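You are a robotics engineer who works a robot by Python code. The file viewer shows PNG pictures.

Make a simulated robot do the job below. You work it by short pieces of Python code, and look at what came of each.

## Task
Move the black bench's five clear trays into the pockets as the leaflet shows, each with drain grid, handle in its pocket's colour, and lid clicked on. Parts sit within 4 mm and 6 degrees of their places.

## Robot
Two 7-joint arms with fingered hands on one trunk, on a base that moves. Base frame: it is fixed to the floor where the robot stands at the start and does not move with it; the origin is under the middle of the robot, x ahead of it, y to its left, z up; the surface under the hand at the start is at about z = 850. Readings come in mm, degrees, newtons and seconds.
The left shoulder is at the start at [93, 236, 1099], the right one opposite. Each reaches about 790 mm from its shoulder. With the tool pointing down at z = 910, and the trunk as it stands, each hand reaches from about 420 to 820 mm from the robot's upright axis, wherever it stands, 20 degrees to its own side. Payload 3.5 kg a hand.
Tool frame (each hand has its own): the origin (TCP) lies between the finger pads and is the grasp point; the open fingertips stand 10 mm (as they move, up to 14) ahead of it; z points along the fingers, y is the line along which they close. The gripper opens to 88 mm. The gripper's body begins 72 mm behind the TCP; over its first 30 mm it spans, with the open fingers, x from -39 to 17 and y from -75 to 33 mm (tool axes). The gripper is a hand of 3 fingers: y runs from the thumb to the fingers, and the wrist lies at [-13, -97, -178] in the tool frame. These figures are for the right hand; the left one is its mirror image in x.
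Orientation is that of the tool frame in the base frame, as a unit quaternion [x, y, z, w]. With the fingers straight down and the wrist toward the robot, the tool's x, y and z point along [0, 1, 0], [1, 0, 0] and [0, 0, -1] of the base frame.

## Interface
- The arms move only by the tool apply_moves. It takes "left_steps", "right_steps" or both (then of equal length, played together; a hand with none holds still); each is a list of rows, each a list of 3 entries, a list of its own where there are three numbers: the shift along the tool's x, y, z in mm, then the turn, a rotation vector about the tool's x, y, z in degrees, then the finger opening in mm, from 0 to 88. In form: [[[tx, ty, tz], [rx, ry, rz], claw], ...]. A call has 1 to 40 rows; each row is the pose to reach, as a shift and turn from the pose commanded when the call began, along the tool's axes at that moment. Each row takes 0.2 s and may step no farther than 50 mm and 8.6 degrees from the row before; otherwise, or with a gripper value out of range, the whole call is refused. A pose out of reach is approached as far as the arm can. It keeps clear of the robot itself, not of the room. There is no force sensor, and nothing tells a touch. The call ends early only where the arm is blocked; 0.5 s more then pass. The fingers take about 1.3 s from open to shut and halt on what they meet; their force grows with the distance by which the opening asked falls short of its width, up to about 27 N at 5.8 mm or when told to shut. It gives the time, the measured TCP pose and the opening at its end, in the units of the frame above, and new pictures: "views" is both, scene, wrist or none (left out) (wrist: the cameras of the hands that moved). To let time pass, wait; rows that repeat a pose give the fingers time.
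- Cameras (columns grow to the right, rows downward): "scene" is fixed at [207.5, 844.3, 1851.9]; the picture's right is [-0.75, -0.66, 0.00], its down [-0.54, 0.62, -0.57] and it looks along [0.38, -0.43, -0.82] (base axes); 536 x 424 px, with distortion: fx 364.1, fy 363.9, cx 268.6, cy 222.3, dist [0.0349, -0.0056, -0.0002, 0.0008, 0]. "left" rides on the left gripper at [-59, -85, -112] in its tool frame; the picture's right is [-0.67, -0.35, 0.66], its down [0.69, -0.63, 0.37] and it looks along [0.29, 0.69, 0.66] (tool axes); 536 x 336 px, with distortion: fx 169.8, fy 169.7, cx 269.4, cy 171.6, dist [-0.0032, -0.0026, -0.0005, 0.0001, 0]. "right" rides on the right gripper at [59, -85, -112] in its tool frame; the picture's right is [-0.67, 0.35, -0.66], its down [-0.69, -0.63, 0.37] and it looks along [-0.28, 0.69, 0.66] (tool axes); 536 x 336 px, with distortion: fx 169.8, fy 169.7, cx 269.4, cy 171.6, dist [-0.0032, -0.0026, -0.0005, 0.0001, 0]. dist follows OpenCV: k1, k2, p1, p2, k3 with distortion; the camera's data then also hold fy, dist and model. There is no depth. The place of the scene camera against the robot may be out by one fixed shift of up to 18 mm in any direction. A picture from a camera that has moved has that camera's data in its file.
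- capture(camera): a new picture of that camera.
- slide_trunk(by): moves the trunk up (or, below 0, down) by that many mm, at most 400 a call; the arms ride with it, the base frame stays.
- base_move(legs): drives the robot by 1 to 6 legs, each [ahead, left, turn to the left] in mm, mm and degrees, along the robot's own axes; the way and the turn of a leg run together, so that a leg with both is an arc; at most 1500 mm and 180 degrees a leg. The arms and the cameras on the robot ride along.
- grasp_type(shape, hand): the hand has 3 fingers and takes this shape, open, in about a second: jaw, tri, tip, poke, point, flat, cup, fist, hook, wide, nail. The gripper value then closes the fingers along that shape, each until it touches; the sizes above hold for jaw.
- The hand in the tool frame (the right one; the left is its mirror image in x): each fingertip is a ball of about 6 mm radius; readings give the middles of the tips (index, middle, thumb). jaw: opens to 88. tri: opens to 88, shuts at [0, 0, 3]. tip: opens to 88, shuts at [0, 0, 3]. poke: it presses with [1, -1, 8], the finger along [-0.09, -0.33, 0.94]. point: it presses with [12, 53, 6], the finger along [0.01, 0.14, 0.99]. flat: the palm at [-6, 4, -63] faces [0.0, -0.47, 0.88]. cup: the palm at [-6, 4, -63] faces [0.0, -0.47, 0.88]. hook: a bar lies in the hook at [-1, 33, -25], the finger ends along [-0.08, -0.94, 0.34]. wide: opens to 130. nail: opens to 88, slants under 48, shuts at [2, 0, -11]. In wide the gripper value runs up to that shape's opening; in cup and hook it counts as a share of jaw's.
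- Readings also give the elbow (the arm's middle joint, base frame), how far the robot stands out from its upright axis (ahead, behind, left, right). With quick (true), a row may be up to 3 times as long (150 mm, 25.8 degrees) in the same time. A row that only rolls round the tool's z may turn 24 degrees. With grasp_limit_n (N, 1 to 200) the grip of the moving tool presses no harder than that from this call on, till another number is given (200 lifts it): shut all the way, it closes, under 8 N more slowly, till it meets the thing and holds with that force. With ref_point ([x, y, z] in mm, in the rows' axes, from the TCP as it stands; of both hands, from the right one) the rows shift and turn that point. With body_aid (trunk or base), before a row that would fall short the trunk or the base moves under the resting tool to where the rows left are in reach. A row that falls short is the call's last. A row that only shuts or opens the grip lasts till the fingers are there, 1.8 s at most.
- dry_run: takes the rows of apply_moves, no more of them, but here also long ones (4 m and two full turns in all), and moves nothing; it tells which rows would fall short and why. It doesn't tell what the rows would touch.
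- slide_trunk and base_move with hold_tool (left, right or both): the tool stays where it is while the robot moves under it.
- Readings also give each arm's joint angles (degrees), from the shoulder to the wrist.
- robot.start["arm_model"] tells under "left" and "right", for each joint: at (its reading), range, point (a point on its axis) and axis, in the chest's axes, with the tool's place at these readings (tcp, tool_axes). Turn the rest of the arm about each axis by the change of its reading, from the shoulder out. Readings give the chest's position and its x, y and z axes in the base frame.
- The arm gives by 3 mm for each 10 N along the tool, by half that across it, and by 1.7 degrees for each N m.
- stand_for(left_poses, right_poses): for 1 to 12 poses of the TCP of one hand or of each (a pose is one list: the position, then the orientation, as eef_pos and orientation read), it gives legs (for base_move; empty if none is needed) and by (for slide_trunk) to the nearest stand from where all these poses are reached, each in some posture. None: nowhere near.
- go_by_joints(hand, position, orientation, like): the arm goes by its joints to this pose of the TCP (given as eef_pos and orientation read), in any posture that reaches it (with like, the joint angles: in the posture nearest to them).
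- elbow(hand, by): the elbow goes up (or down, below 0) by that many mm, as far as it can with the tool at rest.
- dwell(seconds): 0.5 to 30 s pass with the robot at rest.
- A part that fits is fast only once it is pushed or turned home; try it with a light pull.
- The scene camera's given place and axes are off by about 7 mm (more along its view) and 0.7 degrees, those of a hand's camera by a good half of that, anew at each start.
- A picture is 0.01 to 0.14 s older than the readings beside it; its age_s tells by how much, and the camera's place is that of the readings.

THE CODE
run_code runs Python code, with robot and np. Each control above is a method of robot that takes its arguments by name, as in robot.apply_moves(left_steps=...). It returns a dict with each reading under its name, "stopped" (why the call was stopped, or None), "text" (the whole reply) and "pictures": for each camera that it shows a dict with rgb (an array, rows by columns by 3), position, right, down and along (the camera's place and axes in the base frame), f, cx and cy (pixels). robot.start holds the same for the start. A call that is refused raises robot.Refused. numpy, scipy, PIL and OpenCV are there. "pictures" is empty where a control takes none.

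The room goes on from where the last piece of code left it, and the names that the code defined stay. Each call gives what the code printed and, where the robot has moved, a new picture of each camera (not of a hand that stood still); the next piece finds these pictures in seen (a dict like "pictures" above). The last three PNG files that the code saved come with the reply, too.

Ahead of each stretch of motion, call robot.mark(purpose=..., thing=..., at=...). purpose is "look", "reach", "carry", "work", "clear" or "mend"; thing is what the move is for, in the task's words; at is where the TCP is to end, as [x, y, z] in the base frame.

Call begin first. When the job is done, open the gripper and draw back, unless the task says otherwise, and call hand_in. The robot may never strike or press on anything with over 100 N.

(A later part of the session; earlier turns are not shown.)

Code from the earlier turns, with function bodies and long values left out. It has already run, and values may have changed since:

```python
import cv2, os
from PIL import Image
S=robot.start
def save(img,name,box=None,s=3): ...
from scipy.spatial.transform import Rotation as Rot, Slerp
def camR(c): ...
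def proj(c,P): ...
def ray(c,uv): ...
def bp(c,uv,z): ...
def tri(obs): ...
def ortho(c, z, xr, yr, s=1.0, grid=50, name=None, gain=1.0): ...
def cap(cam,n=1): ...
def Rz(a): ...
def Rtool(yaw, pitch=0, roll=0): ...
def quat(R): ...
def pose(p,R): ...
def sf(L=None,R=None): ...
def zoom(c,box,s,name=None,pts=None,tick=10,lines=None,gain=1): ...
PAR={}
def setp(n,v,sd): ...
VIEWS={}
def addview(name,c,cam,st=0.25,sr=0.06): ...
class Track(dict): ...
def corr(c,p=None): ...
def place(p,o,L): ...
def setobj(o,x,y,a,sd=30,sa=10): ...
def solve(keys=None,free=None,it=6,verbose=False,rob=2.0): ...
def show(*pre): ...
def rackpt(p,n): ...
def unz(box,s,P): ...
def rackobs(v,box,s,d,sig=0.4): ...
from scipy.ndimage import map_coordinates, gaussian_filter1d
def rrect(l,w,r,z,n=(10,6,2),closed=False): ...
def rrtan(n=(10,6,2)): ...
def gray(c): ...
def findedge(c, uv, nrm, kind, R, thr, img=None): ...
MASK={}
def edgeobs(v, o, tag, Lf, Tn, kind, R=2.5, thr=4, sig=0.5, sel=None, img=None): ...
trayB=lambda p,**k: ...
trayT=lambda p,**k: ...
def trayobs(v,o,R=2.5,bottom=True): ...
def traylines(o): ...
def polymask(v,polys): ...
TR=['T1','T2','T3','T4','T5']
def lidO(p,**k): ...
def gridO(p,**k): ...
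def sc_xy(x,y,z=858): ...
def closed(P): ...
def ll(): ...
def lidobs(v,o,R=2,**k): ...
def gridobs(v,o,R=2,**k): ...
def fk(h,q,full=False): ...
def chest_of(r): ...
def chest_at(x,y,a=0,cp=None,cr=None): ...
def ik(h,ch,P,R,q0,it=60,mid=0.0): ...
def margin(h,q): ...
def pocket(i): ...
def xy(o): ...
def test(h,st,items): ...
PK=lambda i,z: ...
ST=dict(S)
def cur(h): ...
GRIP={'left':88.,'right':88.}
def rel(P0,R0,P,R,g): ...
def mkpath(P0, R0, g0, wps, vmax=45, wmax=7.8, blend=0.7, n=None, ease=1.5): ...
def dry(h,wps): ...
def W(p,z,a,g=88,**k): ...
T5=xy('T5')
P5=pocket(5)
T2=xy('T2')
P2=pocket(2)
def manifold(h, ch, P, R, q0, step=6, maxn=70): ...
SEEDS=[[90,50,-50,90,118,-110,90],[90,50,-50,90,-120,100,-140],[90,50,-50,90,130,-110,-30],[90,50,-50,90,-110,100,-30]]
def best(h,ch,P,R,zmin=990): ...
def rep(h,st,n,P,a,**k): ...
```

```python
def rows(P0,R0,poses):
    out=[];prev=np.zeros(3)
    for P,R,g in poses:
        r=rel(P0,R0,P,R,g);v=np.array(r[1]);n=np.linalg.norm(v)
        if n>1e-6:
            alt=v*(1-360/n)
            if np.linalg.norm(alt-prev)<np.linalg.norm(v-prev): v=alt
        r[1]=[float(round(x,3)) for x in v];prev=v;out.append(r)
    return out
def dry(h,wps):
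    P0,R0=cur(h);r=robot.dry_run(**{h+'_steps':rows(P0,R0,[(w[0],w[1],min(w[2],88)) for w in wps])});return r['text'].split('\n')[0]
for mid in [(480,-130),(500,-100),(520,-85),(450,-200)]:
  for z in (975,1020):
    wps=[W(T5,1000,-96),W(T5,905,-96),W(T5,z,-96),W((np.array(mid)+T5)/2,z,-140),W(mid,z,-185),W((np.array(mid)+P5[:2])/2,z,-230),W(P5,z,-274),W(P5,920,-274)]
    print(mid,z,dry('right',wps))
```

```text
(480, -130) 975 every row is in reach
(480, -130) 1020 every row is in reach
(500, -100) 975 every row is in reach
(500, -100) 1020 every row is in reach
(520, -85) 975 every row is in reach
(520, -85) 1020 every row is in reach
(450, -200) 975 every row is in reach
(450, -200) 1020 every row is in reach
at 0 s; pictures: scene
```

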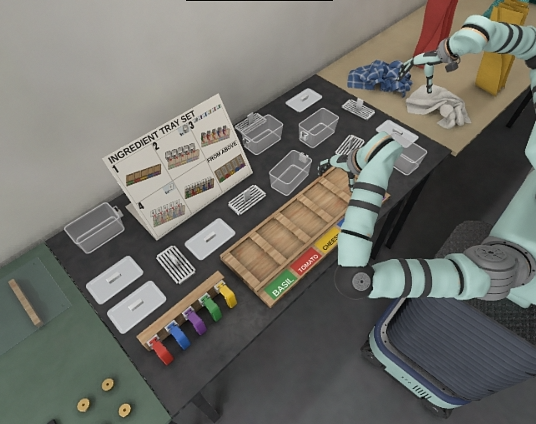

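```python
NV=[0];LAST={}
def upd(r):
    for k,v in r.items():
        if k not in ('pictures','text'): ST[k]=v
    return r
def status(h):
    P,R=cur(h);y=np.degrees(np.arctan2(R[1,1],R[0,1]))
    print(h,'pos',P.round(1),'yaw %.1f'%y,'z-axis',R[:,2].round(3),'gap',ST[h+'_finger_gap'],'q',np.round(ST[h+'_joint angles']).astype(int).tolist(),'stopped',ST.get('stopped'),'t',ST['clock'])
CMD={}
def play(h,poses,base=None,**kw):
    P0,R0=cur(h) if base is None else base
    rw=rows(P0,R0,poses)
    r=upd(robot.apply_moves(**{h+'_steps':rw},**kw));GRIP[h]=poses[-1][2];CMD[h]=(poses[-1][0],poses[-1][1])
    if r['stopped']: print('STOPPED',r['text'])
    return r
def go(h,wps,purpose,thing,base=None,pre=[],post=[],kw={},check=False,**k):
    P0,R0=cur(h) if base is None else base
    poses=list(pre)+mkpath(P0,R0,pre[-1][2] if pre else GRIP[h],wps,**k)+list(post)
    if check:
        t=dry(h,poses[:40])
        if 'every row' not in t: raise Exception(t)
    robot.mark(purpose=purpose,thing=thing,at=[float(x) for x in np.round(poses[-1][0],1)])
    r=play(h,poses[:40],base,**kw)
    if len(poses)>40 and not r['stopped']: r=play(h,poses[40:],CMD[h],**kw)
    status(h);return r
def handmask(v,h):
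    c=corr(v);P,R=cur(h);m=np.zeros(c['rgb'].shape[:2],np.uint8);sx=1 if h=='right' else -1
    tips=np.array(ST[h+'_fingertips'],float)
    def caps(a,b,ra,rb):
        for t in np.linspace(0,1,14):
            q=P+R@(np.array(a)*(1-t)+np.array(b)*t);d=(q-c['position'])@c['along']
            if d>15:
                uv=proj(c,q);dist=np.linalg.norm(q-c['position']);cv2.circle(m,(int(uv[0]),int(uv[1])),int((ra*(1-t)+rb*t)*170*dist/d/d+2),1,-1)
    for i,bx in ((0,5),(1,-12)):
        kn=[bx*sx,tips[i][1]*0.55+25,-28];caps(tips[i],kn,8,11);caps(kn,[bx*sx,20,-68],11,13)
    kn=[5*sx,tips[2][1]*0.6-14,-32];caps(tips[2],kn,8,11);caps(kn,[5*sx,-28,-72],11,16)
    poly=np.array([(320,140),(536,140),(536,336),(390,336),(350,250),(310,200)])
    if h=='left': poly[:,0]=536-poly[:,0]
    cv2.fillPoly(m,[np.int32(poly)],1)
    MASK[v]=m>0
def snap(cam,n=3):
    NV[0]+=1;name=f'{cam[0]}{NV[0]}';c=cap(cam,n if cam!='scene' else 2);addview(name,c,cam)
    if cam!='scene':
        handmask(name,cam);VIEWS[name]['tool']=cur(cam);VIEWS[name]['tips']=np.array(ST[cam+'_fingertips'])
    LAST[cam]=name;return name
robot.mark(purpose='reach',thing='clear tray',at=[*map(float,T5),975.])
upd(robot.grasp_type(shape='wide',hand='right'));print(ST['right_finger_gap'],ST['right_fingertips']);GRIP['right']=130
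go('right',[W(T5,975,PAR['T5.a']+90,112)],'reach','clear tray');print(ST['right_fingertips'])
v=snap('right');print(v)
def showmask(v):
    c=dict(corr(v));im=c['rgb'].copy()
    if v in MASK:
        e=MASK[v]^cv2.erode(MASK[v].astype(np.uint8),np.ones((3,3))).astype(bool);im[e]=(0,255,0)
    c['rgb']=im;return c
def racklines():
    L=[]
    for i in range(1,6):
        for k in 'LP': L.append(place(PAR,'rack',[rackpt(PAR,f'{k}{i}{n}') for n in ('BL','BR','FR','FL','BL')]))
    return L
def front(c,L): return [l for l in L if ((l-c['position'])@c['along']).min()>30 and (((l-c['position'])@c['along'])/np.linalg.norm(l-c['position'],axis=1)).min()>0.42]
def alll(): return sum([traylines(o) for o in TR],[])+ll()+racklines()
def full(v,name='a.png',L=None,s=2.6):
    c=showmask(v);h,w=c['rgb'].shape[:2];zoom(c,(0,0,w,h),s,name,lines=front(c,alll() if L is None else L),tick=0)
full(v)
```

```text
125.7 [[5.1, 69.2, -10.2], [-8.9, 69.9, -9.7], [-0.7, -70.3, -12.4]]
right pos [ 497.7 -202.8  975.4] yaw -95.8 z-axis [ 0.004 -0.002 -1.   ] gap 111.7 q [120, 54, -99, 101, -134, 140, -73] stopped None t 5.0
[[5.8, 62.0, -5.2], [-8.6, 61.6, -3.4], [0.1, -62.3, -6.6]]
r1
at 5 s; pictures: scene, right, a.png
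```

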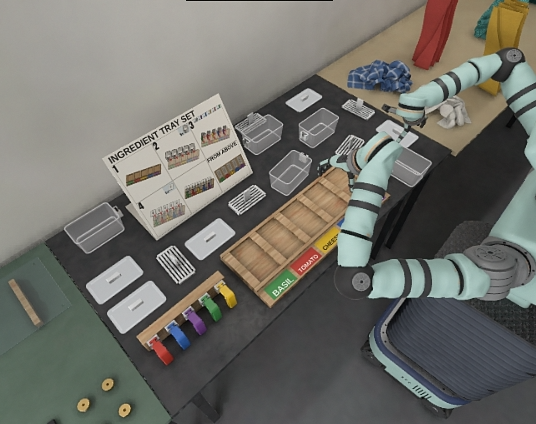

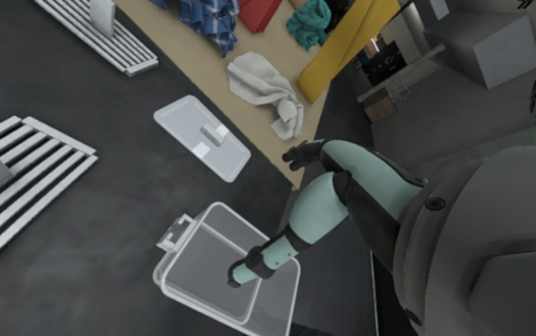

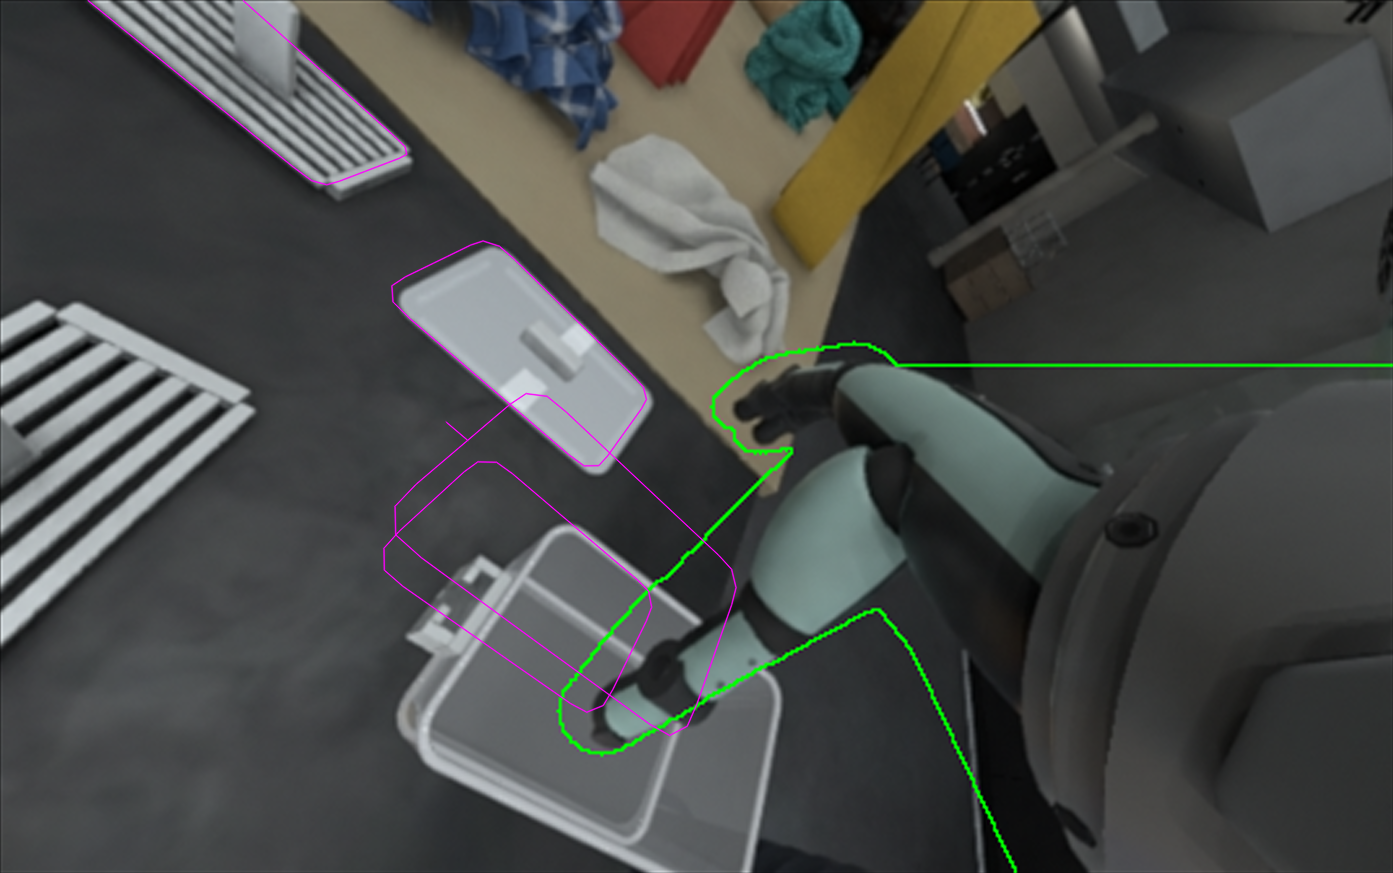

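```python
vs=snap('scene')
a=zoom(corr('s0'),(340,90,470,200),5.5,lines=alll(),tick=0);b=zoom(corr(vs),(340,90,470,200),5.5,lines=alll(),tick=0)
Image.fromarray(np.hstack([a,b])).save('a.png')
print({k:v for k,v in ST.items() if k!='arm_model'})
print({k:v for k,v in VIEWS['r1'].items() if k not in('rgb','g')})
```

```text
{'stopped': None, 'text': 'clock: 0.0\nleft_eef_pos: [514.2, 223.6, 1089.0]\nleft_orientation: [0.707, 0.707, -0.001, 0.0]\nleft_finger_gap: 87.7\nleft_shape: jaw\nleft_fingertips: [[-4.9, 48.5, 2.8], [8.7, 49.9, 2.8], [-0.3, -50.2, 1.2]]\nleft_joint angles: [80.4, 68.1, -27.8, 115.6, 118.1, -130.0, 102.7]\nleft_elbow: [303.2, 451.7, 1114.1]\nright_eef_pos: [534.1, -185.8, 1165.3]\nright_orientation: [0.707, 0.707, -0.001, 0.0]\nright_finger_gap: 87.3\nright_shape: jaw\nright_fingertips: [[4.4, 48.9, 2.6], [-8.4, 49.5, 3.5], [-0.6, -50.2, 1.5]]\nright_joint angles: [122.1, 73.4, -71.8, 102.4, -124.5, 105.5, -155.8]\nright_elbow: [284.7, -425.0, 1251.6]\ntrunk travel left (down, up): [-175.0, 280.0]\nrobot x, y, heading: [1.7, 0.3, 0.2]\nstands out: [598.0, 230.0, 528.0, 489.0]\nchest position: [36.6, 0.6, 1093.9]\nchest axes: [[0.978, 0.0, -0.2086], [0.0, 1.0, -0.0002], [0.2086, 0.0002, 0.978]]', 'clock': 5.0, 'left_eef_pos': [514.4, 225.4, 1088.5], 'left_orientation': [0.707, 0.707, -0.001, 0.0], 'left_finger_gap': 87.7, 'left_shape': 'jaw', 'left_fingertips': [[-4.9, 48.5, 2.8], [8.7, 49.9, 2.8], [-0.3, -50.2, 1.2]], 'left_joint angles': [80.5, 68.1, -27.8, 115.6, 118.2, -130.0, 102.7], 'left_elbow': [299.7, 453.8, 1115.6], 'right_eef_pos': [497.7, -202.8, 975.4], 'right_orientation': [0.999, -0.051, 0.002, 0.001], 'right_finger_gap': 111.7, 'right_shape': 'wide', 'right_fingertips': [[5.8, 62.0, -5.2], [-8.6, 61.6, -3.4], [0.1, -62.3, -6.6]], 'right_joint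 angles': [119.7, 54.0, -99.3, 100.9, -134.4, 139.7, -72.9], 'right_elbow': [349.6, -346.2, 1226.6], 'trunk travel left (down, up)': [-175.0, 280.0], 'robot x, y, heading': [1.7, 0.3, 0.2], 'stands out': [586.0, 230.0, 528.0, 416.0], 'chest position': [36.9, 0.9, 1093.7], 'chest axes': [[0.9779, -0.0001, -0.2091], [0.0, 1.0, -0.0004], [0.2091, 0.0004, 0.9779]], 'pictures': {'scene': {'position': array([ 207.5,  844.3, 1851.9]), 'right': array([-0.7509, -0.6604,  0.    ]), 'down': array([-0.5421,  0.6163, -0.5712]), 'along': array([ 0.3773, -0.429 , -0.8208]), 'f': 364.1, 'cx': 268.6, 'cy': 222.3, 'fy': 363.9, 'dist': array([ 0.0349, -0.0056, -0.0002,  0.0008,  0.    ]), 'model': 'radial', 'age_s': 0.102, 'rgb': array([[[162, 159, 155],
        [163, 160, 154],
        [163, 160, 154],
        ...,
        [ 10,  31,  28],
        [ 14,  35,  32],
        [ 15,  36,  33]],

       [[162, 158, 155],
        [162, 158, 154],
        [162, 159, 153],
        ...,
        [ 11,  31,  29],
        [ 11,  31,  29],
        [  7,  27,  24]],

       [[162, 158, 155],
        [162, 159, 155],
        [162, 159, 154],
        ...,
        [ 18,  36,  34],
        [ 13,  32,  30],
        [ 11,  31,  28]],

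       ...,

       [[ 92, 111,  96],
        [ 94, 111,  97],
        [ 94, 110,  97],
        ...,
        [ 73,  75,  76],
        [ 73,  75,  75],
        [ 72,  75,  76]],

       [[ 94, 112,  98],
        [ 94, 110,  97],
        [ 93, 109,  97],
        ...,
        [ 74,  76,  77],
        [ 73,  75,  76],
        [ 73,  76,  76]],

       [[ 94, 111,  97],
        [ 94, 110,  96],
        [ 95, 110,  98],
        ...,
        [ 75,  77,  78],
        [ 73,  75,  77],
        [ 73,  74,  76]]], shape=(424, 536, 3), dtype=uint8)}, 'right': {'position': array([ 449.8, -127.4, 1277.7]), 'right': array([ 0.3494, -0.6702,  0.6548]), 'down': array([-0.6304, -0.6852, -0.3649]), 'along': array([ 0.6932, -0.2853, -0.6619]), 'f': 169.8, 'cx': 269.4, 'cy': 171.6, 'fy': 169.7, 'dist': array([-0.0032, -0.0026, -0.0005,  0.0001,  0.    ]), 'model': 'radial', 'age_s': 0.043, 'rgb': array([[[144, 124,  94],
        [146, 125,  98],
        [133, 116,  94],
        ...,
        [141, 145, 141],
        [140, 144, 141],
        [141, 143, 141]],

       [[144, 120,  91],
        [146, 122,  95],
        [144, 123,  99],
        ...,
        [141, 144, 141],
        [141, 144, 141],
        [140, 143, 141]],

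       [[142, 116,  88],
        [145, 119,  91],
        [149, 124,  98],
        ...,
        [141, 143, 141],
        [139, 141, 139],
        [141, 143, 142]],

       ...,

       [[ 22,  25,  27],
        [ 39,  42,  44],
        [ 54,  57,  59],
        ...,
        [ 65,  68,  68],
        [ 67,  69,  69],
        [ 65,  67,  68]],

       [[ 25,  27,  29],
        [ 21,  24,  25],
        [ 25,  28,  29],
        ...,
        [ 66,  69,  69],
        [ 66,  68,  68],
        [ 65,  68,  69]],

       [[ 42,  46,  46],
        [ 38,  42,  43],
        [ 29,  32,  33],
        ...,
        [ 67,  68,  68],
        [ 66,  68,  68],
        [ 65,  67,  68]]], shape=(336, 536, 3), dtype=uint8)}, 'left': {'position': array([ 428.8,  164.8, 1202. ]), 'right': array([-0.35  , -0.6706, -0.6541]), 'down': array([-0.6292,  0.6856, -0.3661]), 'along': array([ 0.694 ,  0.2834, -0.6618]), 'f': 169.8, 'cx': 269.4, 'cy': 171.6, 'fy': 169.7, 'dist': array([-0.0032, -0.0026, -0.0005,  0.0001,  0.    ]), 'model': 'radial', 'age_s': 0.041, 'rgb': array([[[180, 166, 156],
        [181, 167, 158],
        [181, 167, 158],
        ...,
        [ 61,  58,  55],
        [ 62,  58,  56],
        [ 61,  58,  55]],

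       [[178, 165, 156],
        [179, 166, 157],
        [181, 167, 158],
        ...,
        [ 62,  58,  56],
        [ 62,  58,  56],
        [ 62,  59,  56]],

       [[178, 164, 156],
        [178, 165, 156],
        [180, 166, 157],
        ...,
        [ 62,  57,  56],
        [ 62,  57,  56],
        [ 61,  58,  56]],

       ...,

       [[ 63,  54,  50],
        [ 63,  55,  50],
        [ 62,  54,  49],
        ...,
        [ 97, 102, 108],
        [112, 116, 118],
        [115, 117, 116]],

       [[ 62,  53,  50],
        [ 61,  53,  50],
        [ 62,  54,  50],
        ...,
        [109, 109, 112],
        [117, 115, 114],
        [114, 111, 109]],

       [[ 62,  53,  50],
        [ 61,  53,  49],
        [ 61,  54,  49],
        ...,
        [114, 110, 111],
        [117, 112, 110],
        [116, 110, 106]]], shape=(336, 536, 3), dtype=uint8)}}, "right joints allow a turn about the tool's z of": [240.0, -130.0]}
{'position': array([ 564.6, -123.9, 1089.1]), 'right': array([-0.7037, -0.2762,  0.6547]), 'down': array([-0.6165,  0.6955, -0.3692]), 'along': array([-0.3533, -0.6634, -0.6597]), 'f': 169.8, 'cx': 269.4, 'cy': 171.6, 'fy': 169.7, 'dist': array([-0.0032, -0.0026, -0.0005,  0.0001,  0.    ]), 'model': 'radial', 'age_s': 0.046, 'sd': np.float64(1.45773586108441), 'cam': 'right', 'name': 'r1', 'tool': (array([ 497.7, -202.8,  975.4]), array([[ 0.99479316, -0.10184018,  0.00389164],
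       [-0.10183219, -0.99479916, -0.00220066],
       [ 0.00409551,  0.00179291, -0.99999001]])), 'tips': array([[  5.8,  62. ,  -5.2],
       [ -8.6,  61.6,  -3.4],
       [  0.1, -62.3,  -6.6]])}
at 5 s; pictures: a.png
```

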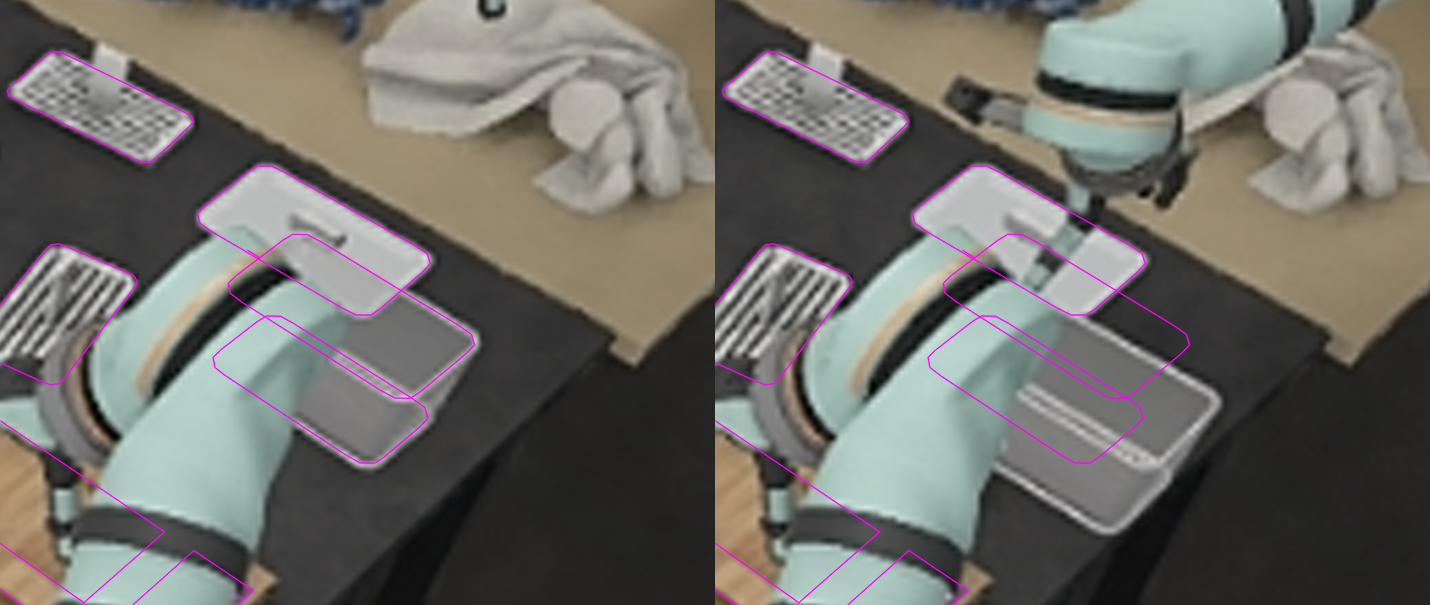

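```python
MASK[vs]=MASK['s0'].copy()
def search(v,o,rng=60,step=3,angs=(0,),Lf=None):
    # coarse search on a ridge map
    c=corr(v);g=gray(VIEWS[v]);rm=cv2.GaussianBlur(g,(0,0),1.0)-cv2.GaussianBlur(g,(0,0),3.5);rm=np.clip(rm,0,20)
    if v in MASK: rm[MASK[v]]=2
    L=np.vstack([trayB(PAR),trayT(PAR)]) if Lf is None else Lf;bst=(-1,)
    d=np.arange(-rng,rng+.1,step);D=np.stack(np.meshgrid(d,d,[0]),-1).reshape(-1,1,3);a0=PAR[o+'.a']
    for a in angs:
        PAR[o+'.a']=a0+a;uv=proj(c,place(PAR,o,L)[None]+D);sc=map_coordinates(rm,[uv[...,1],uv[...,0]],order=1,cval=1).mean(1);i=sc.argmax()
        if sc[i]>bst[0]:bst=(sc[i],D[i,0],a)
    setobj(o,PAR[o+'.x']+bst[1][0],PAR[o+'.y']+bst[1][1],a0+bst[2]);return bst
setobj('T5b',450,-170,174);print(search('r1','T5b',30,2,(-6,-3,0,3,6)))
TR=['T1','T2','T3','T4','T5b']
for R in (4,3,2):
    trayobs('r1','T5b',R);trayobs(vs,'T5b',min(R,2.5));lidobs('r1','L5',R+1)
    solve(it=3)
show('scene.','left.','right.','r1.','rack.','K.','tz','T.','T5b.','L5.','D.')
full('r1')
zoom(corr('r1'),(140,190,230,280),10,'b.png');
```

```text
(np.float64(13.509529873332895), array([ 2., 10.,  0.]), 3)
scene. t0=-1.93(3.76) r0=0.41(0.07) t1=-7.22(2.53) r1=0.25(0.13) t2=5.25(3.65) r2=0.02(0.17)
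left. t0=0.88(1.58) r0=0.24(0.15) t1=1.47(1.29) r1=0.23(0.11) t2=3.01(1.60) r2=-0.14(0.15)
right. t0=-2.14(1.35) r0=0.06(0.14) t1=-0.22(0.91) r1=0.15(0.11) t2=-4.55(1.35) r2=0.05(0.14)
r1. t0=-0.04(0.25) r0=0.03(0.06) t1=-0.00(0.25) r1=0.03(0.06) t2=0.02(0.25) r2=0.03(0.06)
rack. x=587.01(1.55) y=251.15(1.25) a=-4.39(0.20)
K. pitch=109.22(0.33) pw=80.77(0.37) pl=139.96(0.50) t=16.91(0.55) h=25.60(0.41) lb=-88.96(0.34) lf=-133.71(0.44) lw=96.83(0.39) bk=82.52(0.62) hw=286.68(0.90) fr=-138.43(0.55) fw=82.00(-1.00)
tz =853.97(2.11)
T. lb=134.11(0.42) wb=74.36(0.29) lt=143.49(0.44) wt=84.60(0.31) H=68.69(0.24) rb=11.90(0.55) rt=12.40(0.49)
T5b. x=457.14(0.53) y=-157.77(0.53) a=177.05(0.26)
L5. x=573.19(0.71) y=-318.83(0.78) a=-4.41(0.36)
D. l=148.22(0.60) w=89.60(0.46) r=13.45(0.85) h=6.38(0.78)
at 5 s; pictures: a.png, b.png
```

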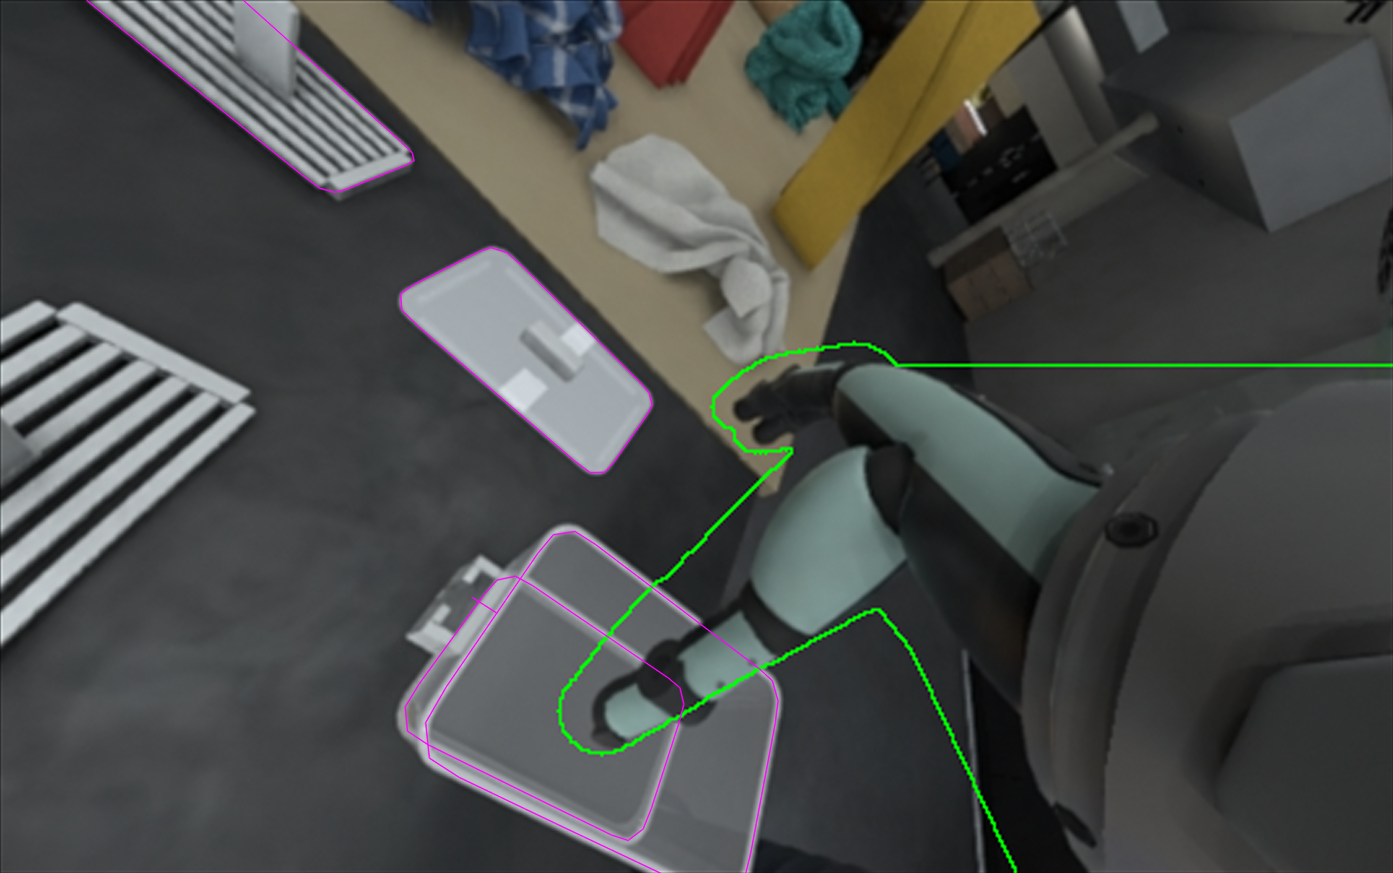

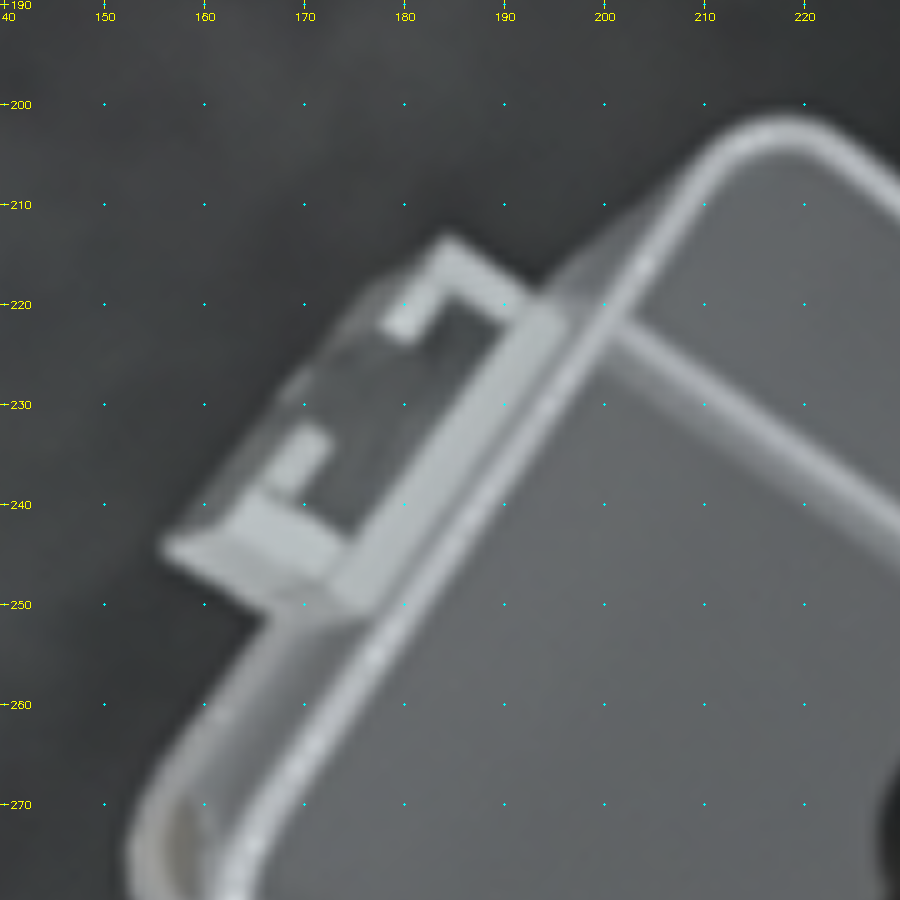

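```python
go('right',[W(xy('T5b'),943,PAR['T5b.a']+90,112)],'reach','clear tray')
v=snap('right')
for R in (4,3,2):
    trayobs(v,'T5b',R);lidobs(v,'L5',R)
    solve(it=3)
show('right.',v+'.','tz','T.','T5b.')
full(v)
T5=xy('T5b');mid=(515,-70)
print(dry('right',[W(T5,903,-93),W(T5,975,-93),W((np.array(mid)+T5)/2,985,-140),W(mid,985,-185),W((np.array(mid)+P5[:2])/2,985,-230),W(P5,970,-274),W(P5,920,-274)]))
```

```text
right pos [ 457.2 -156.9  944.4] yaw -93.1 z-axis [-0.006  0.    -1.   ] gap 111.7 q [117, 49, -97, 108, -131, 137, -60] stopped None t 6.2
right. t0=-2.47(1.34) r0=0.08(0.13) t1=-0.57(0.88) r1=0.08(0.10) t2=-4.47(1.34) r2=0.04(0.13)
r3. t0=-0.09(0.22) r0=-0.02(0.05) t1=-0.08(0.22) r1=-0.05(0.05) t2=0.17(0.22) r2=-0.02(0.05)
tz =854.51(2.04)
T. lb=133.94(0.35) wb=74.59(0.24) lt=143.17(0.36) wt=84.27(0.27) H=68.66(0.21) rb=11.88(0.49) rt=11.85(0.42)
T5b. x=457.43(0.47) y=-157.66(0.47) a=176.96(0.22)
every row is in reach
at 6 s; pictures: scene, right, a.png
```

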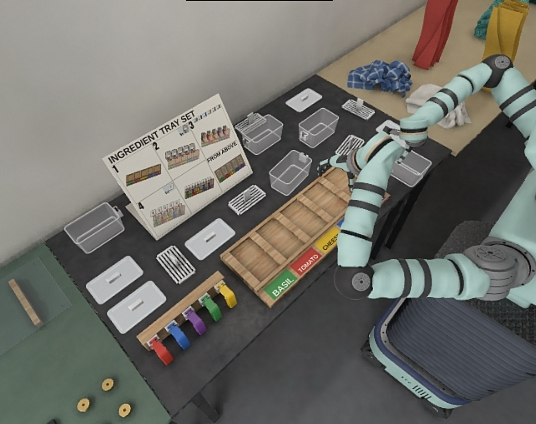

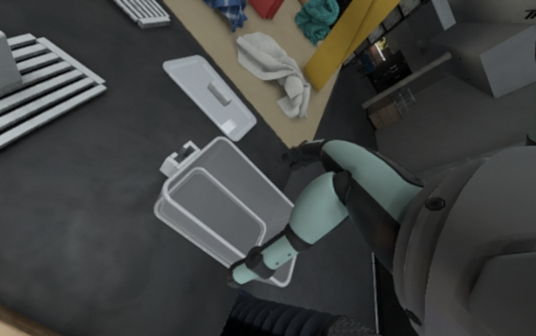

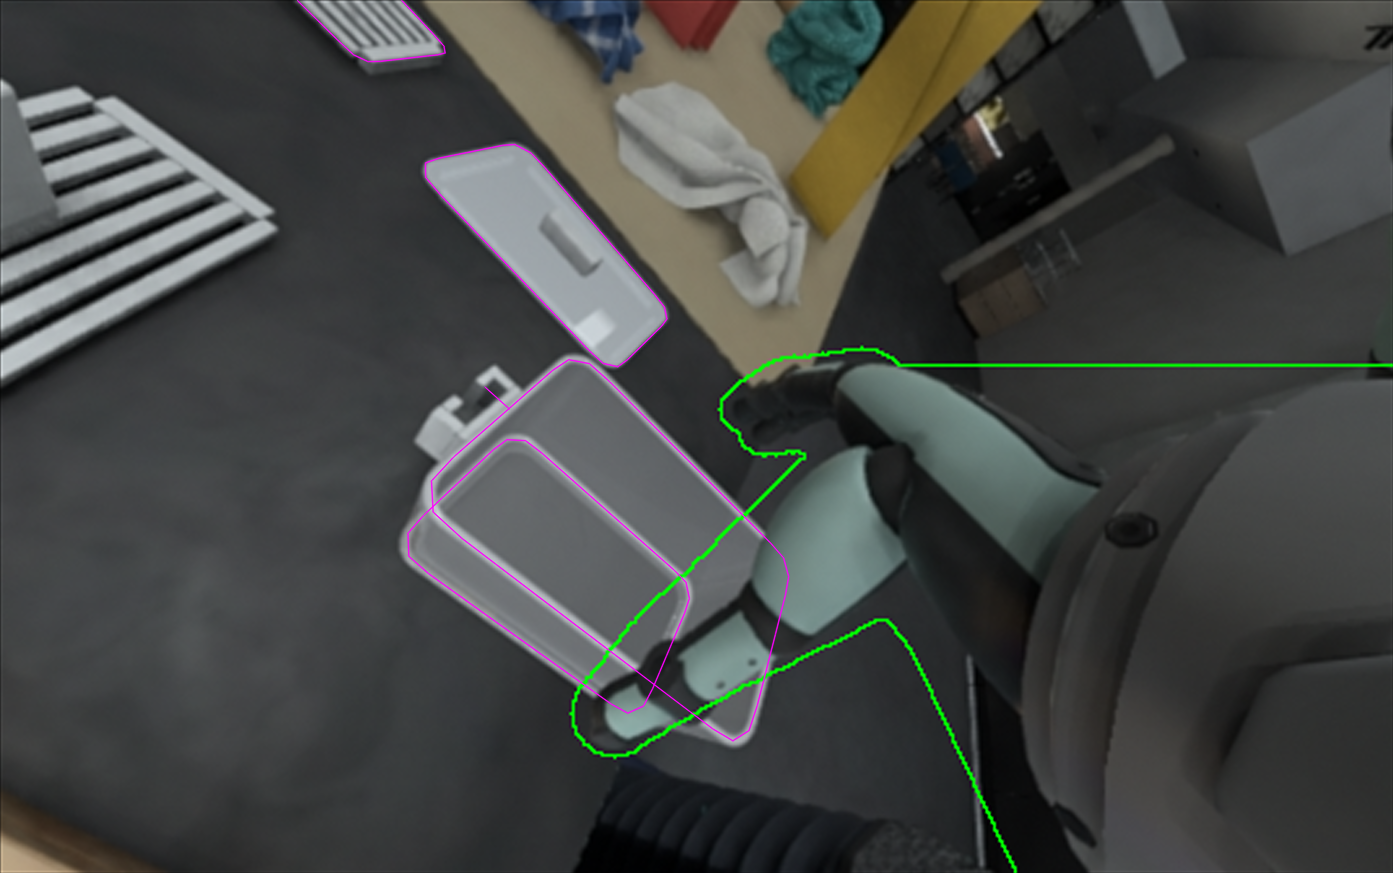

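```python
Rg=Rtool(PAR['T5b.a']+90);Pg=np.r_[xy('T5b'),909]
go('right',[(Pg,Rg,106)],'reach','clear tray',post=[(Pg,Rg,60)],kw=dict(grasp_limit_n=14),vmax=25)
print(ST['right_fingertips'])
v=snap('right');full(v)
```

```text
right pos [ 458.3 -158.8  908.7] yaw -93.1 z-axis [ 0.006 -0.    -1.   ] gap 92.1 q [112, 47, -97, 108, -133, 134, -56] stopped None t 8.3
[[4.4, 49.1, 1.2], [-8.8, 46.1, 2.4], [-0.5, -49.3, 0.2]]
at 8 s; pictures: scene, right, a.png
```

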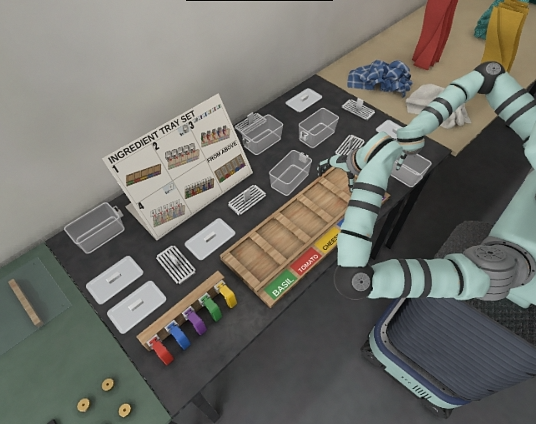

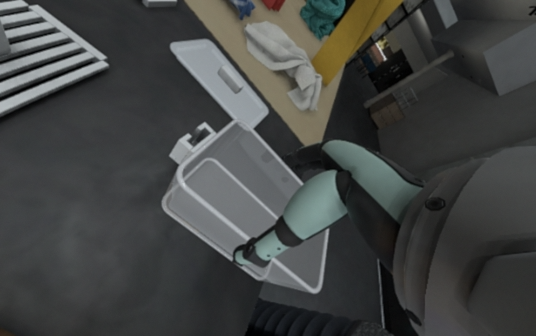

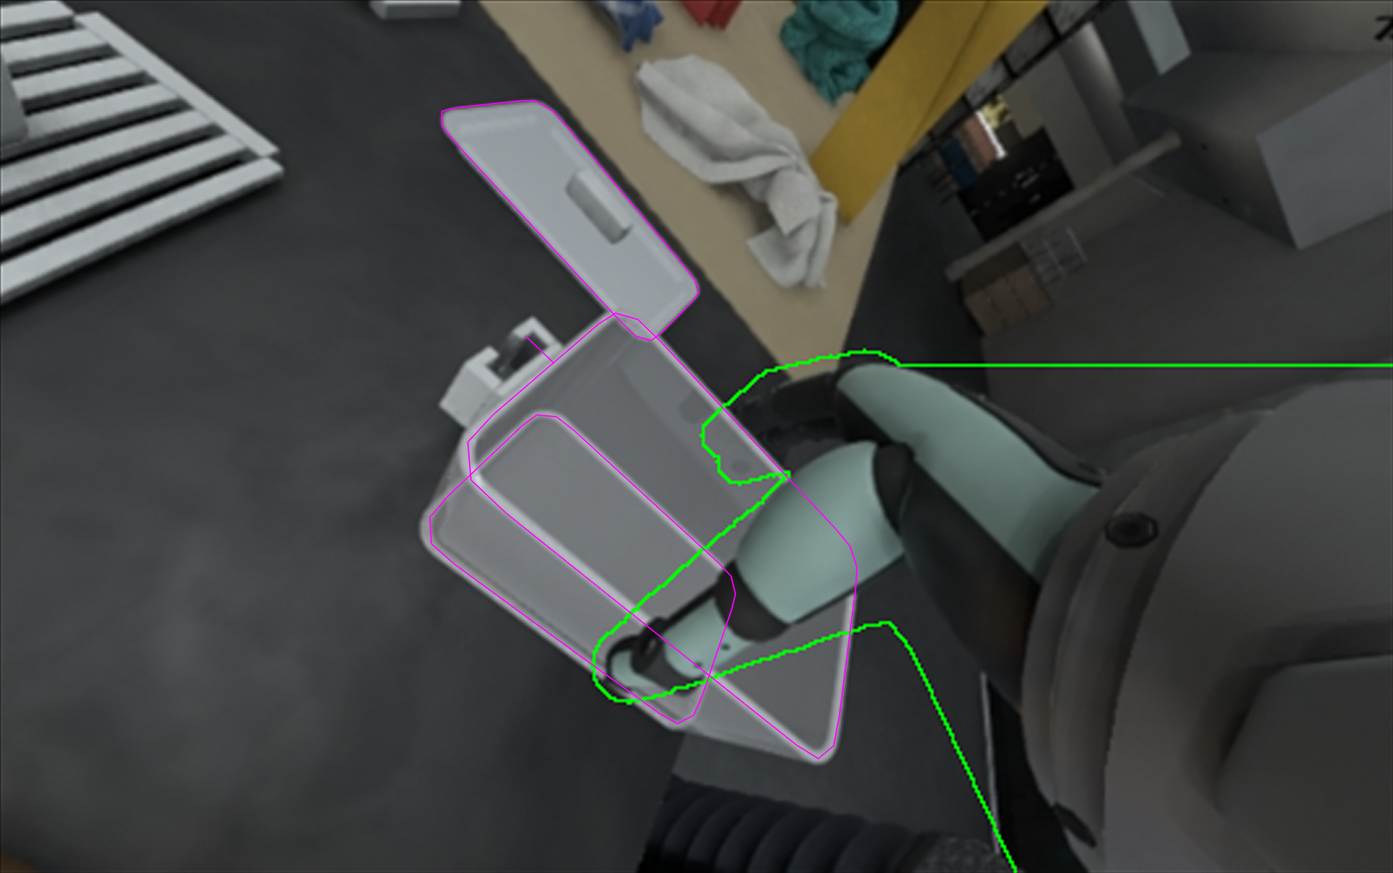

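```python
P5=pocket(5);T5=xy('T5b');ya=PAR['rack.a']
a0=PAR['T5b.a']+90-360;a1=ya+90-360
wps=[W(T5,965,a0,60)]+[W(T5+(P5[:2]-T5)*t,965+12*np.sin(np.pi*t),a0+(a1-a0)*t,60) for t in (0.25,0.5,0.75)]+[W(P5,965,a1,60),W(P5,950,a1,60)]
go('right',wps,'carry','clear tray',check=True)
print(ST['right_fingertips'])
v=snap('right')
def held(o,h,P,R,dyaw,dz):
    y=np.degrees(np.arctan2(R[1,1],R[0,1]));setobj(o,P[0],P[1],y+dyaw,5,4);setp(o+'.z',P[2]+dz,5);setp(o+'.rx',0,4);setp(o+'.ry',0,4)
held('h1','right',*cur('right'),-90,PAR['tz']-909)
full(v,L=racklines()+traylines('h1'))
```

```text
right pos [570.8  34.5 951.3] yaw 85.5 z-axis [ 0.     0.004 -1.   ] gap 82.7 q [87, 29, -47, 73, -116, 90, 123] stopped None t 14.2
[[4.3, 51.1, 1.2], [-9.4, 47.9, 2.7], [-0.4, -47.8, 0.9]]
at 14 s; pictures: scene, right, a.png
```

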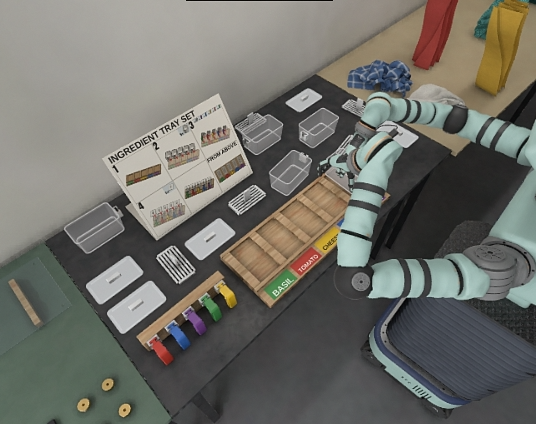

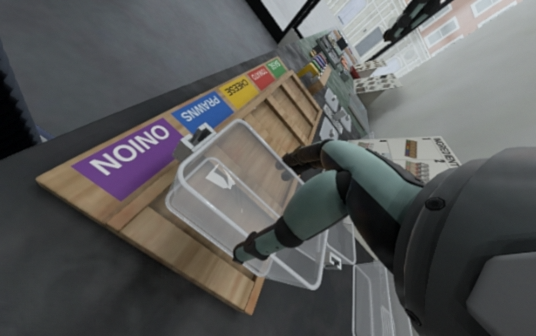

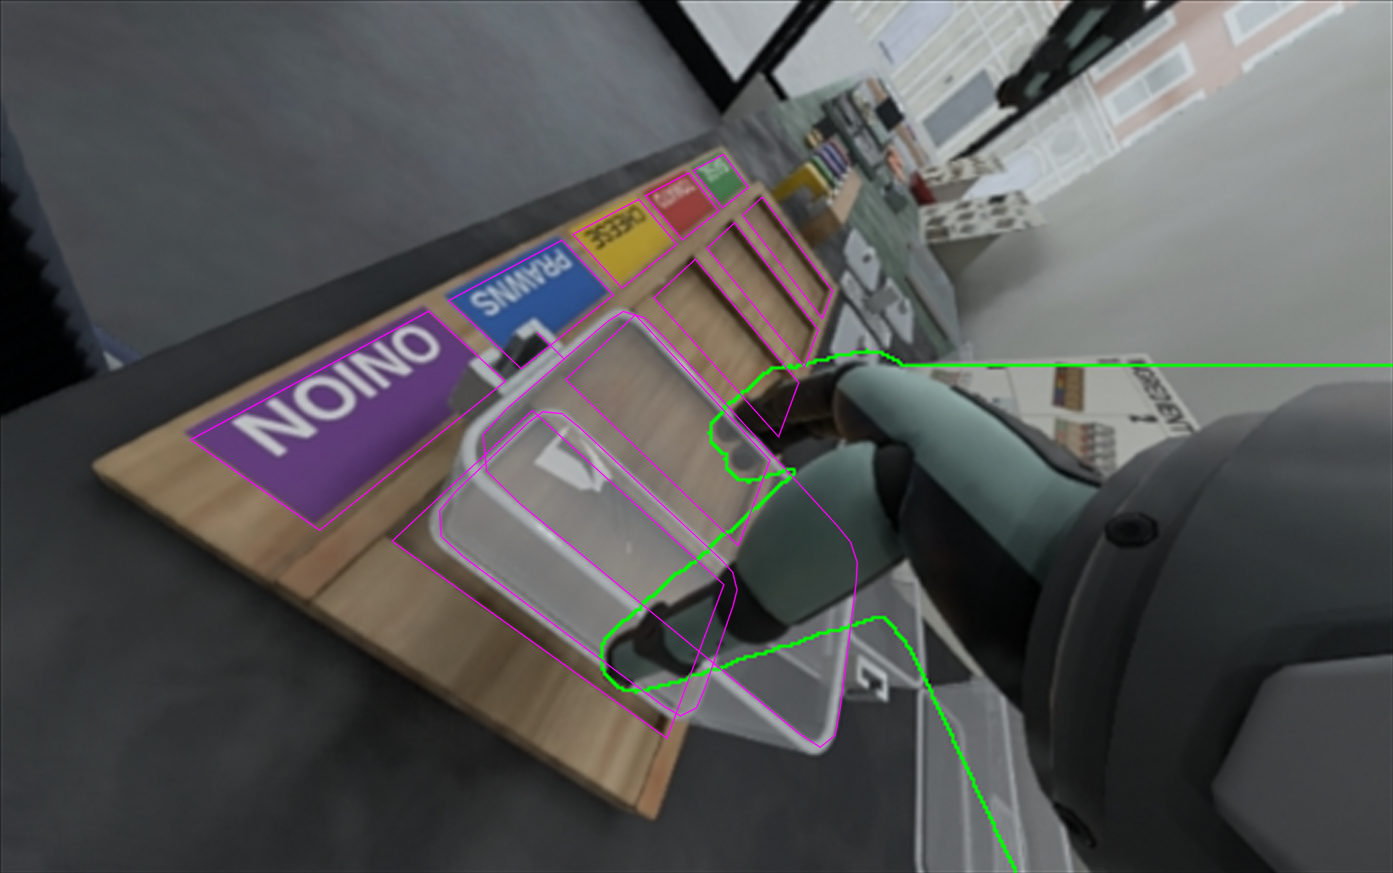

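```python
def seg(a,b,n,m=0.08):
    t=np.linspace(m,1-m,n)[:,None];return np.array(a,float)*(1-t)+np.array(b,float)*t
def loop(pts,ns): return np.vstack([seg(pts[i],pts[(i+1)%len(pts)],ns[i]) for i in range(len(pts))])
def looptan(pts,ns):
    T=[]
    for i in range(len(pts)):
        d=np.array(pts[(i+1)%len(pts)],float)-pts[i];T+=[d/np.linalg.norm(d)]*ns[i]
    return np.array(T)
def inpoly(c,polys,uv,pad=3):
    m=np.zeros(c['rgb'].shape[:2],np.uint8)
    for P in polys:
        if ((P-c['position'])@c['along']).min()<20: continue
        cv2.fillConvexPoly(m,cv2.convexHull(np.int32(np.clip(proj(c,P),-2000,2000))),1)
    m=cv2.dilate(m,np.ones((2*pad+1,2*pad+1)))
    ii=np.clip(np.round(uv).astype(int),0,[m.shape[1]-1,m.shape[0]-1]);return m[ii[:,1],ii[:,0]]>0
def trayhull(o): return place(PAR,o,np.vstack([trayB(PAR),trayT(PAR),[[-88,17,66],[-88,-17,66],[-88,17,38],[-88,-17,38]]]))
def rackobs2(v,R=2.5,occ=[],pockets=True):
    c=corr(v);ks=[];rgb=VIEWS[v]['rgb'].astype(float);h,w=rgb.shape[:2]
    camloc=Rz(-PAR['rack.a'])@(c['position']-np.array([PAR['rack.x'],PAR['rack.y'],PAR['tz']]))
    for i in range(1,6):
        cn=lambda p,k,i=i:[rackpt(p,f'{k}{i}{n}') for n in ('FR','BR','BL','FL')]
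        ns=(4,6,4,6);Lf=lambda p,cn=cn:loop(cn(p,'L'),(4,6,4,6));Tn=looptan(cn(PAR,'L'),ns)
        L=Lf(PAR);P=place(PAR,'rack',L)
        if ((P-c['position'])@c['along']).max()<30: continue
        uv=proj(c,P);sel=~inpoly(c,occ,uv)
        if camloc[0]>-80: sel[4:10]=False
        r,g,b=rgb[...,0],rgb[...,1],rgb[...,2]
        img={1:g-r,2:r-1.6*g+0.3*b,3:0.5*(r+g)-1.4*b,4:b-r,5:b-g}[i]
        ks+=edgeobs(v,'rack',f'L{i}',Lf,Tn,'down',R,thr=5,sig=0.5,sel=sel,img=img)
        if pockets:
            Lf=lambda p,cn=cn:loop(cn(p,'P'),(7,4,7,4));Tn=looptan(cn(PAR,'P'),(7,4,7,4));uv=proj(c,place(PAR,'rack',Lf(PAR)))
            ks+=edgeobs(v,'rack',f'P{i}',Lf,Tn,'up',R,thr=7,sig=0.6,sel=~inpoly(c,occ,uv))
    return ks
print(search(v,'h1',8,1,(0,)))
for R in (5,4,3,2):
    rackobs2(v,R,[trayhull('h1')]);trayobs(v,'h1',R)
    rackobs2('s0',1.5);rackobs2('l0',2);rackobs2('r0',2)
    solve(it=3)
show('scene.','left.','right.',v+'.','rack.','K.','tz','T.','h1.');print(pocket(5))
full(v,L=racklines()+traylines('h1'))
```

```text
(np.float64(11.554736778798553), array([-1., -1.,  0.]), 0)
scene. t0=5.00(2.82) r0=0.37(0.06) t1=-4.65(2.00) r1=0.47(0.10) t2=4.51(2.72) r2=0.27(0.13)
left. t0=2.00(1.35) r0=0.42(0.12) t1=2.47(0.90) r1=0.35(0.10) t2=1.04(1.34) r2=0.08(0.12)
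right. t0=-1.81(1.21) r0=-0.14(0.11) t1=0.66(0.73) r1=0.16(0.08) t2=-4.92(1.20) r2=0.22(0.12)
r5. t0=0.18(0.24) r0=0.02(0.05) t1=0.15(0.24) r1=-0.07(0.05) t2=0.01(0.24) r2=-0.02(0.05)
rack. x=584.08(0.98) y=251.54(0.72) a=-4.07(0.16)
K. pitch=109.15(0.24) pw=81.79(0.24) pl=141.32(0.34) t=16.70(0.37) h=25.48(0.31) lb=-88.64(0.23) lf=-133.79(0.30) lw=96.90(0.26) bk=82.37(0.58) hw=286.63(0.66) fr=-138.35(0.45) fw=82.00(-1.00)
tz =854.68(1.88)
T. lb=133.93(0.31) wb=74.91(0.21) lt=143.24(0.30) wt=84.25(0.23) H=68.61(0.20) rb=12.02(0.42) rt=11.73(0.36)
h1. x=571.67(0.46) y=33.95(0.41) a=-4.55(0.22) z=895.61(1.85) rx=0.42(0.14) ry=-0.83(0.18)
[568.59691235  33.78385145 871.3738338 ]
at 14 s; pictures: a.png
```

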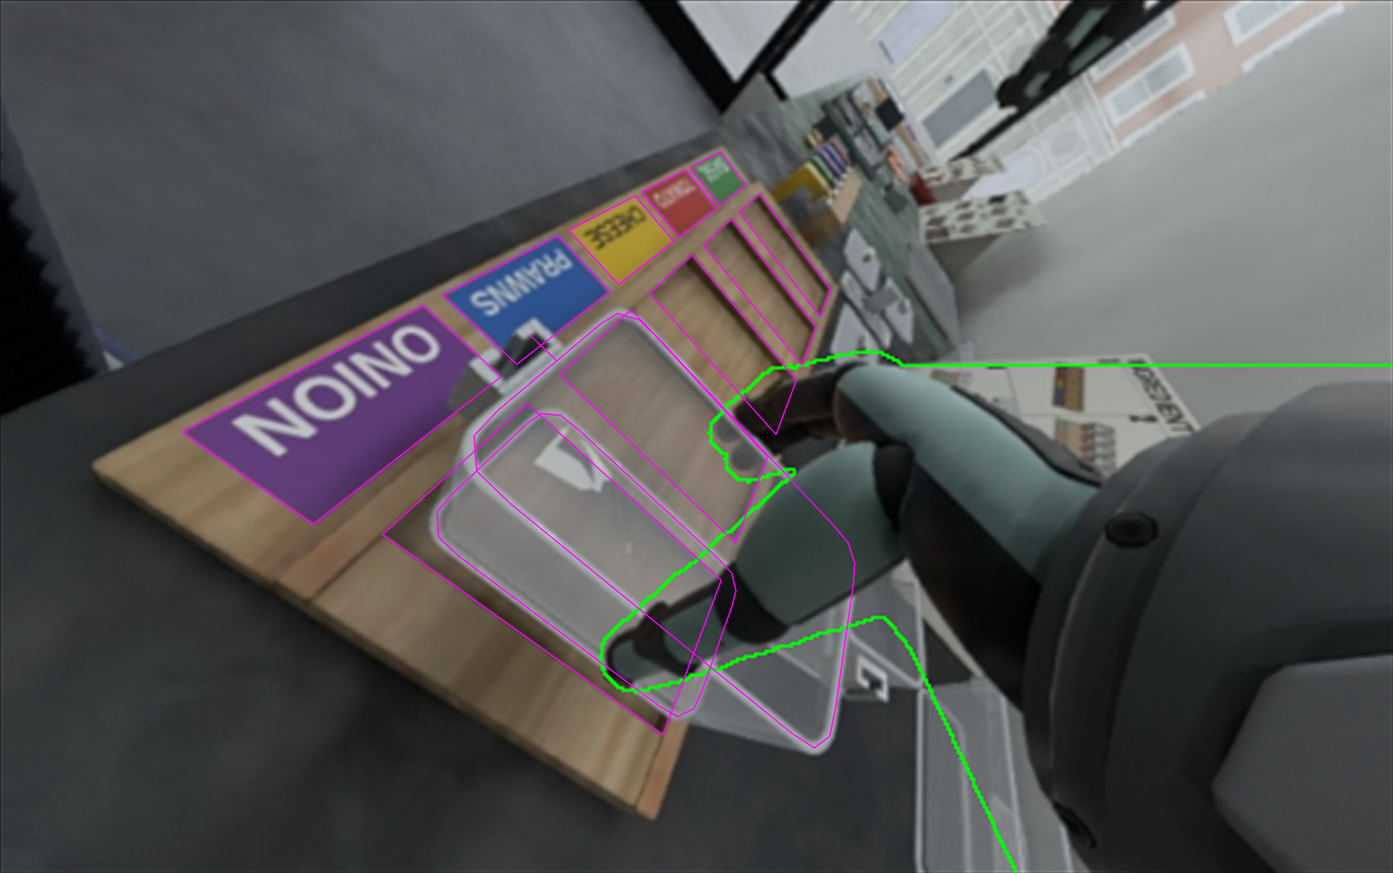

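```python
def objR(o): 
    R=Rz(PAR[o+'.a'])
    return R@Rot.from_rotvec(np.radians([PAR[o+'.rx'],PAR[o+'.ry'],0])).as_matrix() if o+'.rx' in PAR else R
def objP(o): return np.array([PAR[o+'.x'],PAR[o+'.y'],PAR[o+'.z'] if o+'.z' in PAR else PAR['tz']])
def tcp_for(h,o,Pt,at,level=1.0):
    # TCP pose that puts the held thing o at Pt with heading at
    P,R=cur(h);Ro=objR(o);Rt=Rz(at)
    if level<1 and o+'.rx' in PAR: Rt=Rt@Rot.from_rotvec(np.radians([PAR[o+'.rx'],PAR[o+'.ry'],0])*(1-level)).as_matrix()
    D=Rt@Ro.T;return np.array(Pt)+D@(P-objP(o)),D@R
Pe,Re=tcp_for('right','h1',pocket(5)+[0,0,-0.7],PAR['rack.a'])
print(Pe)
go('right',[(Pe+[0,0,17],Re,60),(Pe,Re,60)],'carry','clear tray',vmax=9,blend=0.4,ease=1)
v=snap('right')
setobj('P5',*pocket(5)[:2],PAR['rack.a'],5,4);setp('P5.z',pocket(5)[2],5);setp('P5.rx',0,4);setp('P5.ry',0,4)
for R in (3,2):
    rackobs2(v,R,[trayhull('P5')]);trayobs(v,'P5',R);solve(it=3)
show('P5.');print(pocket(5),PAR['rack.a'])
full(v,L=racklines()+traylines('P5'))
```

```text
[568.55942817  34.68060961 926.3684692 ]
right pos [568.3  34.2 928.3] yaw 85.9 z-axis [-0.016 -0.003 -1.   ] gap 82.3 q [85, 28, -48, 72, -116, 88, 122] stopped None t 15.4
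P5. x=567.51(0.43) y=32.91(0.40) a=-3.79(0.22) z=872.23(1.74) rx=-0.21(0.13) ry=0.48(0.18)
[568.64721493  33.76391272 870.94607471] -4.035604996523135
at 15 s; pictures: scene, right, a.png
```

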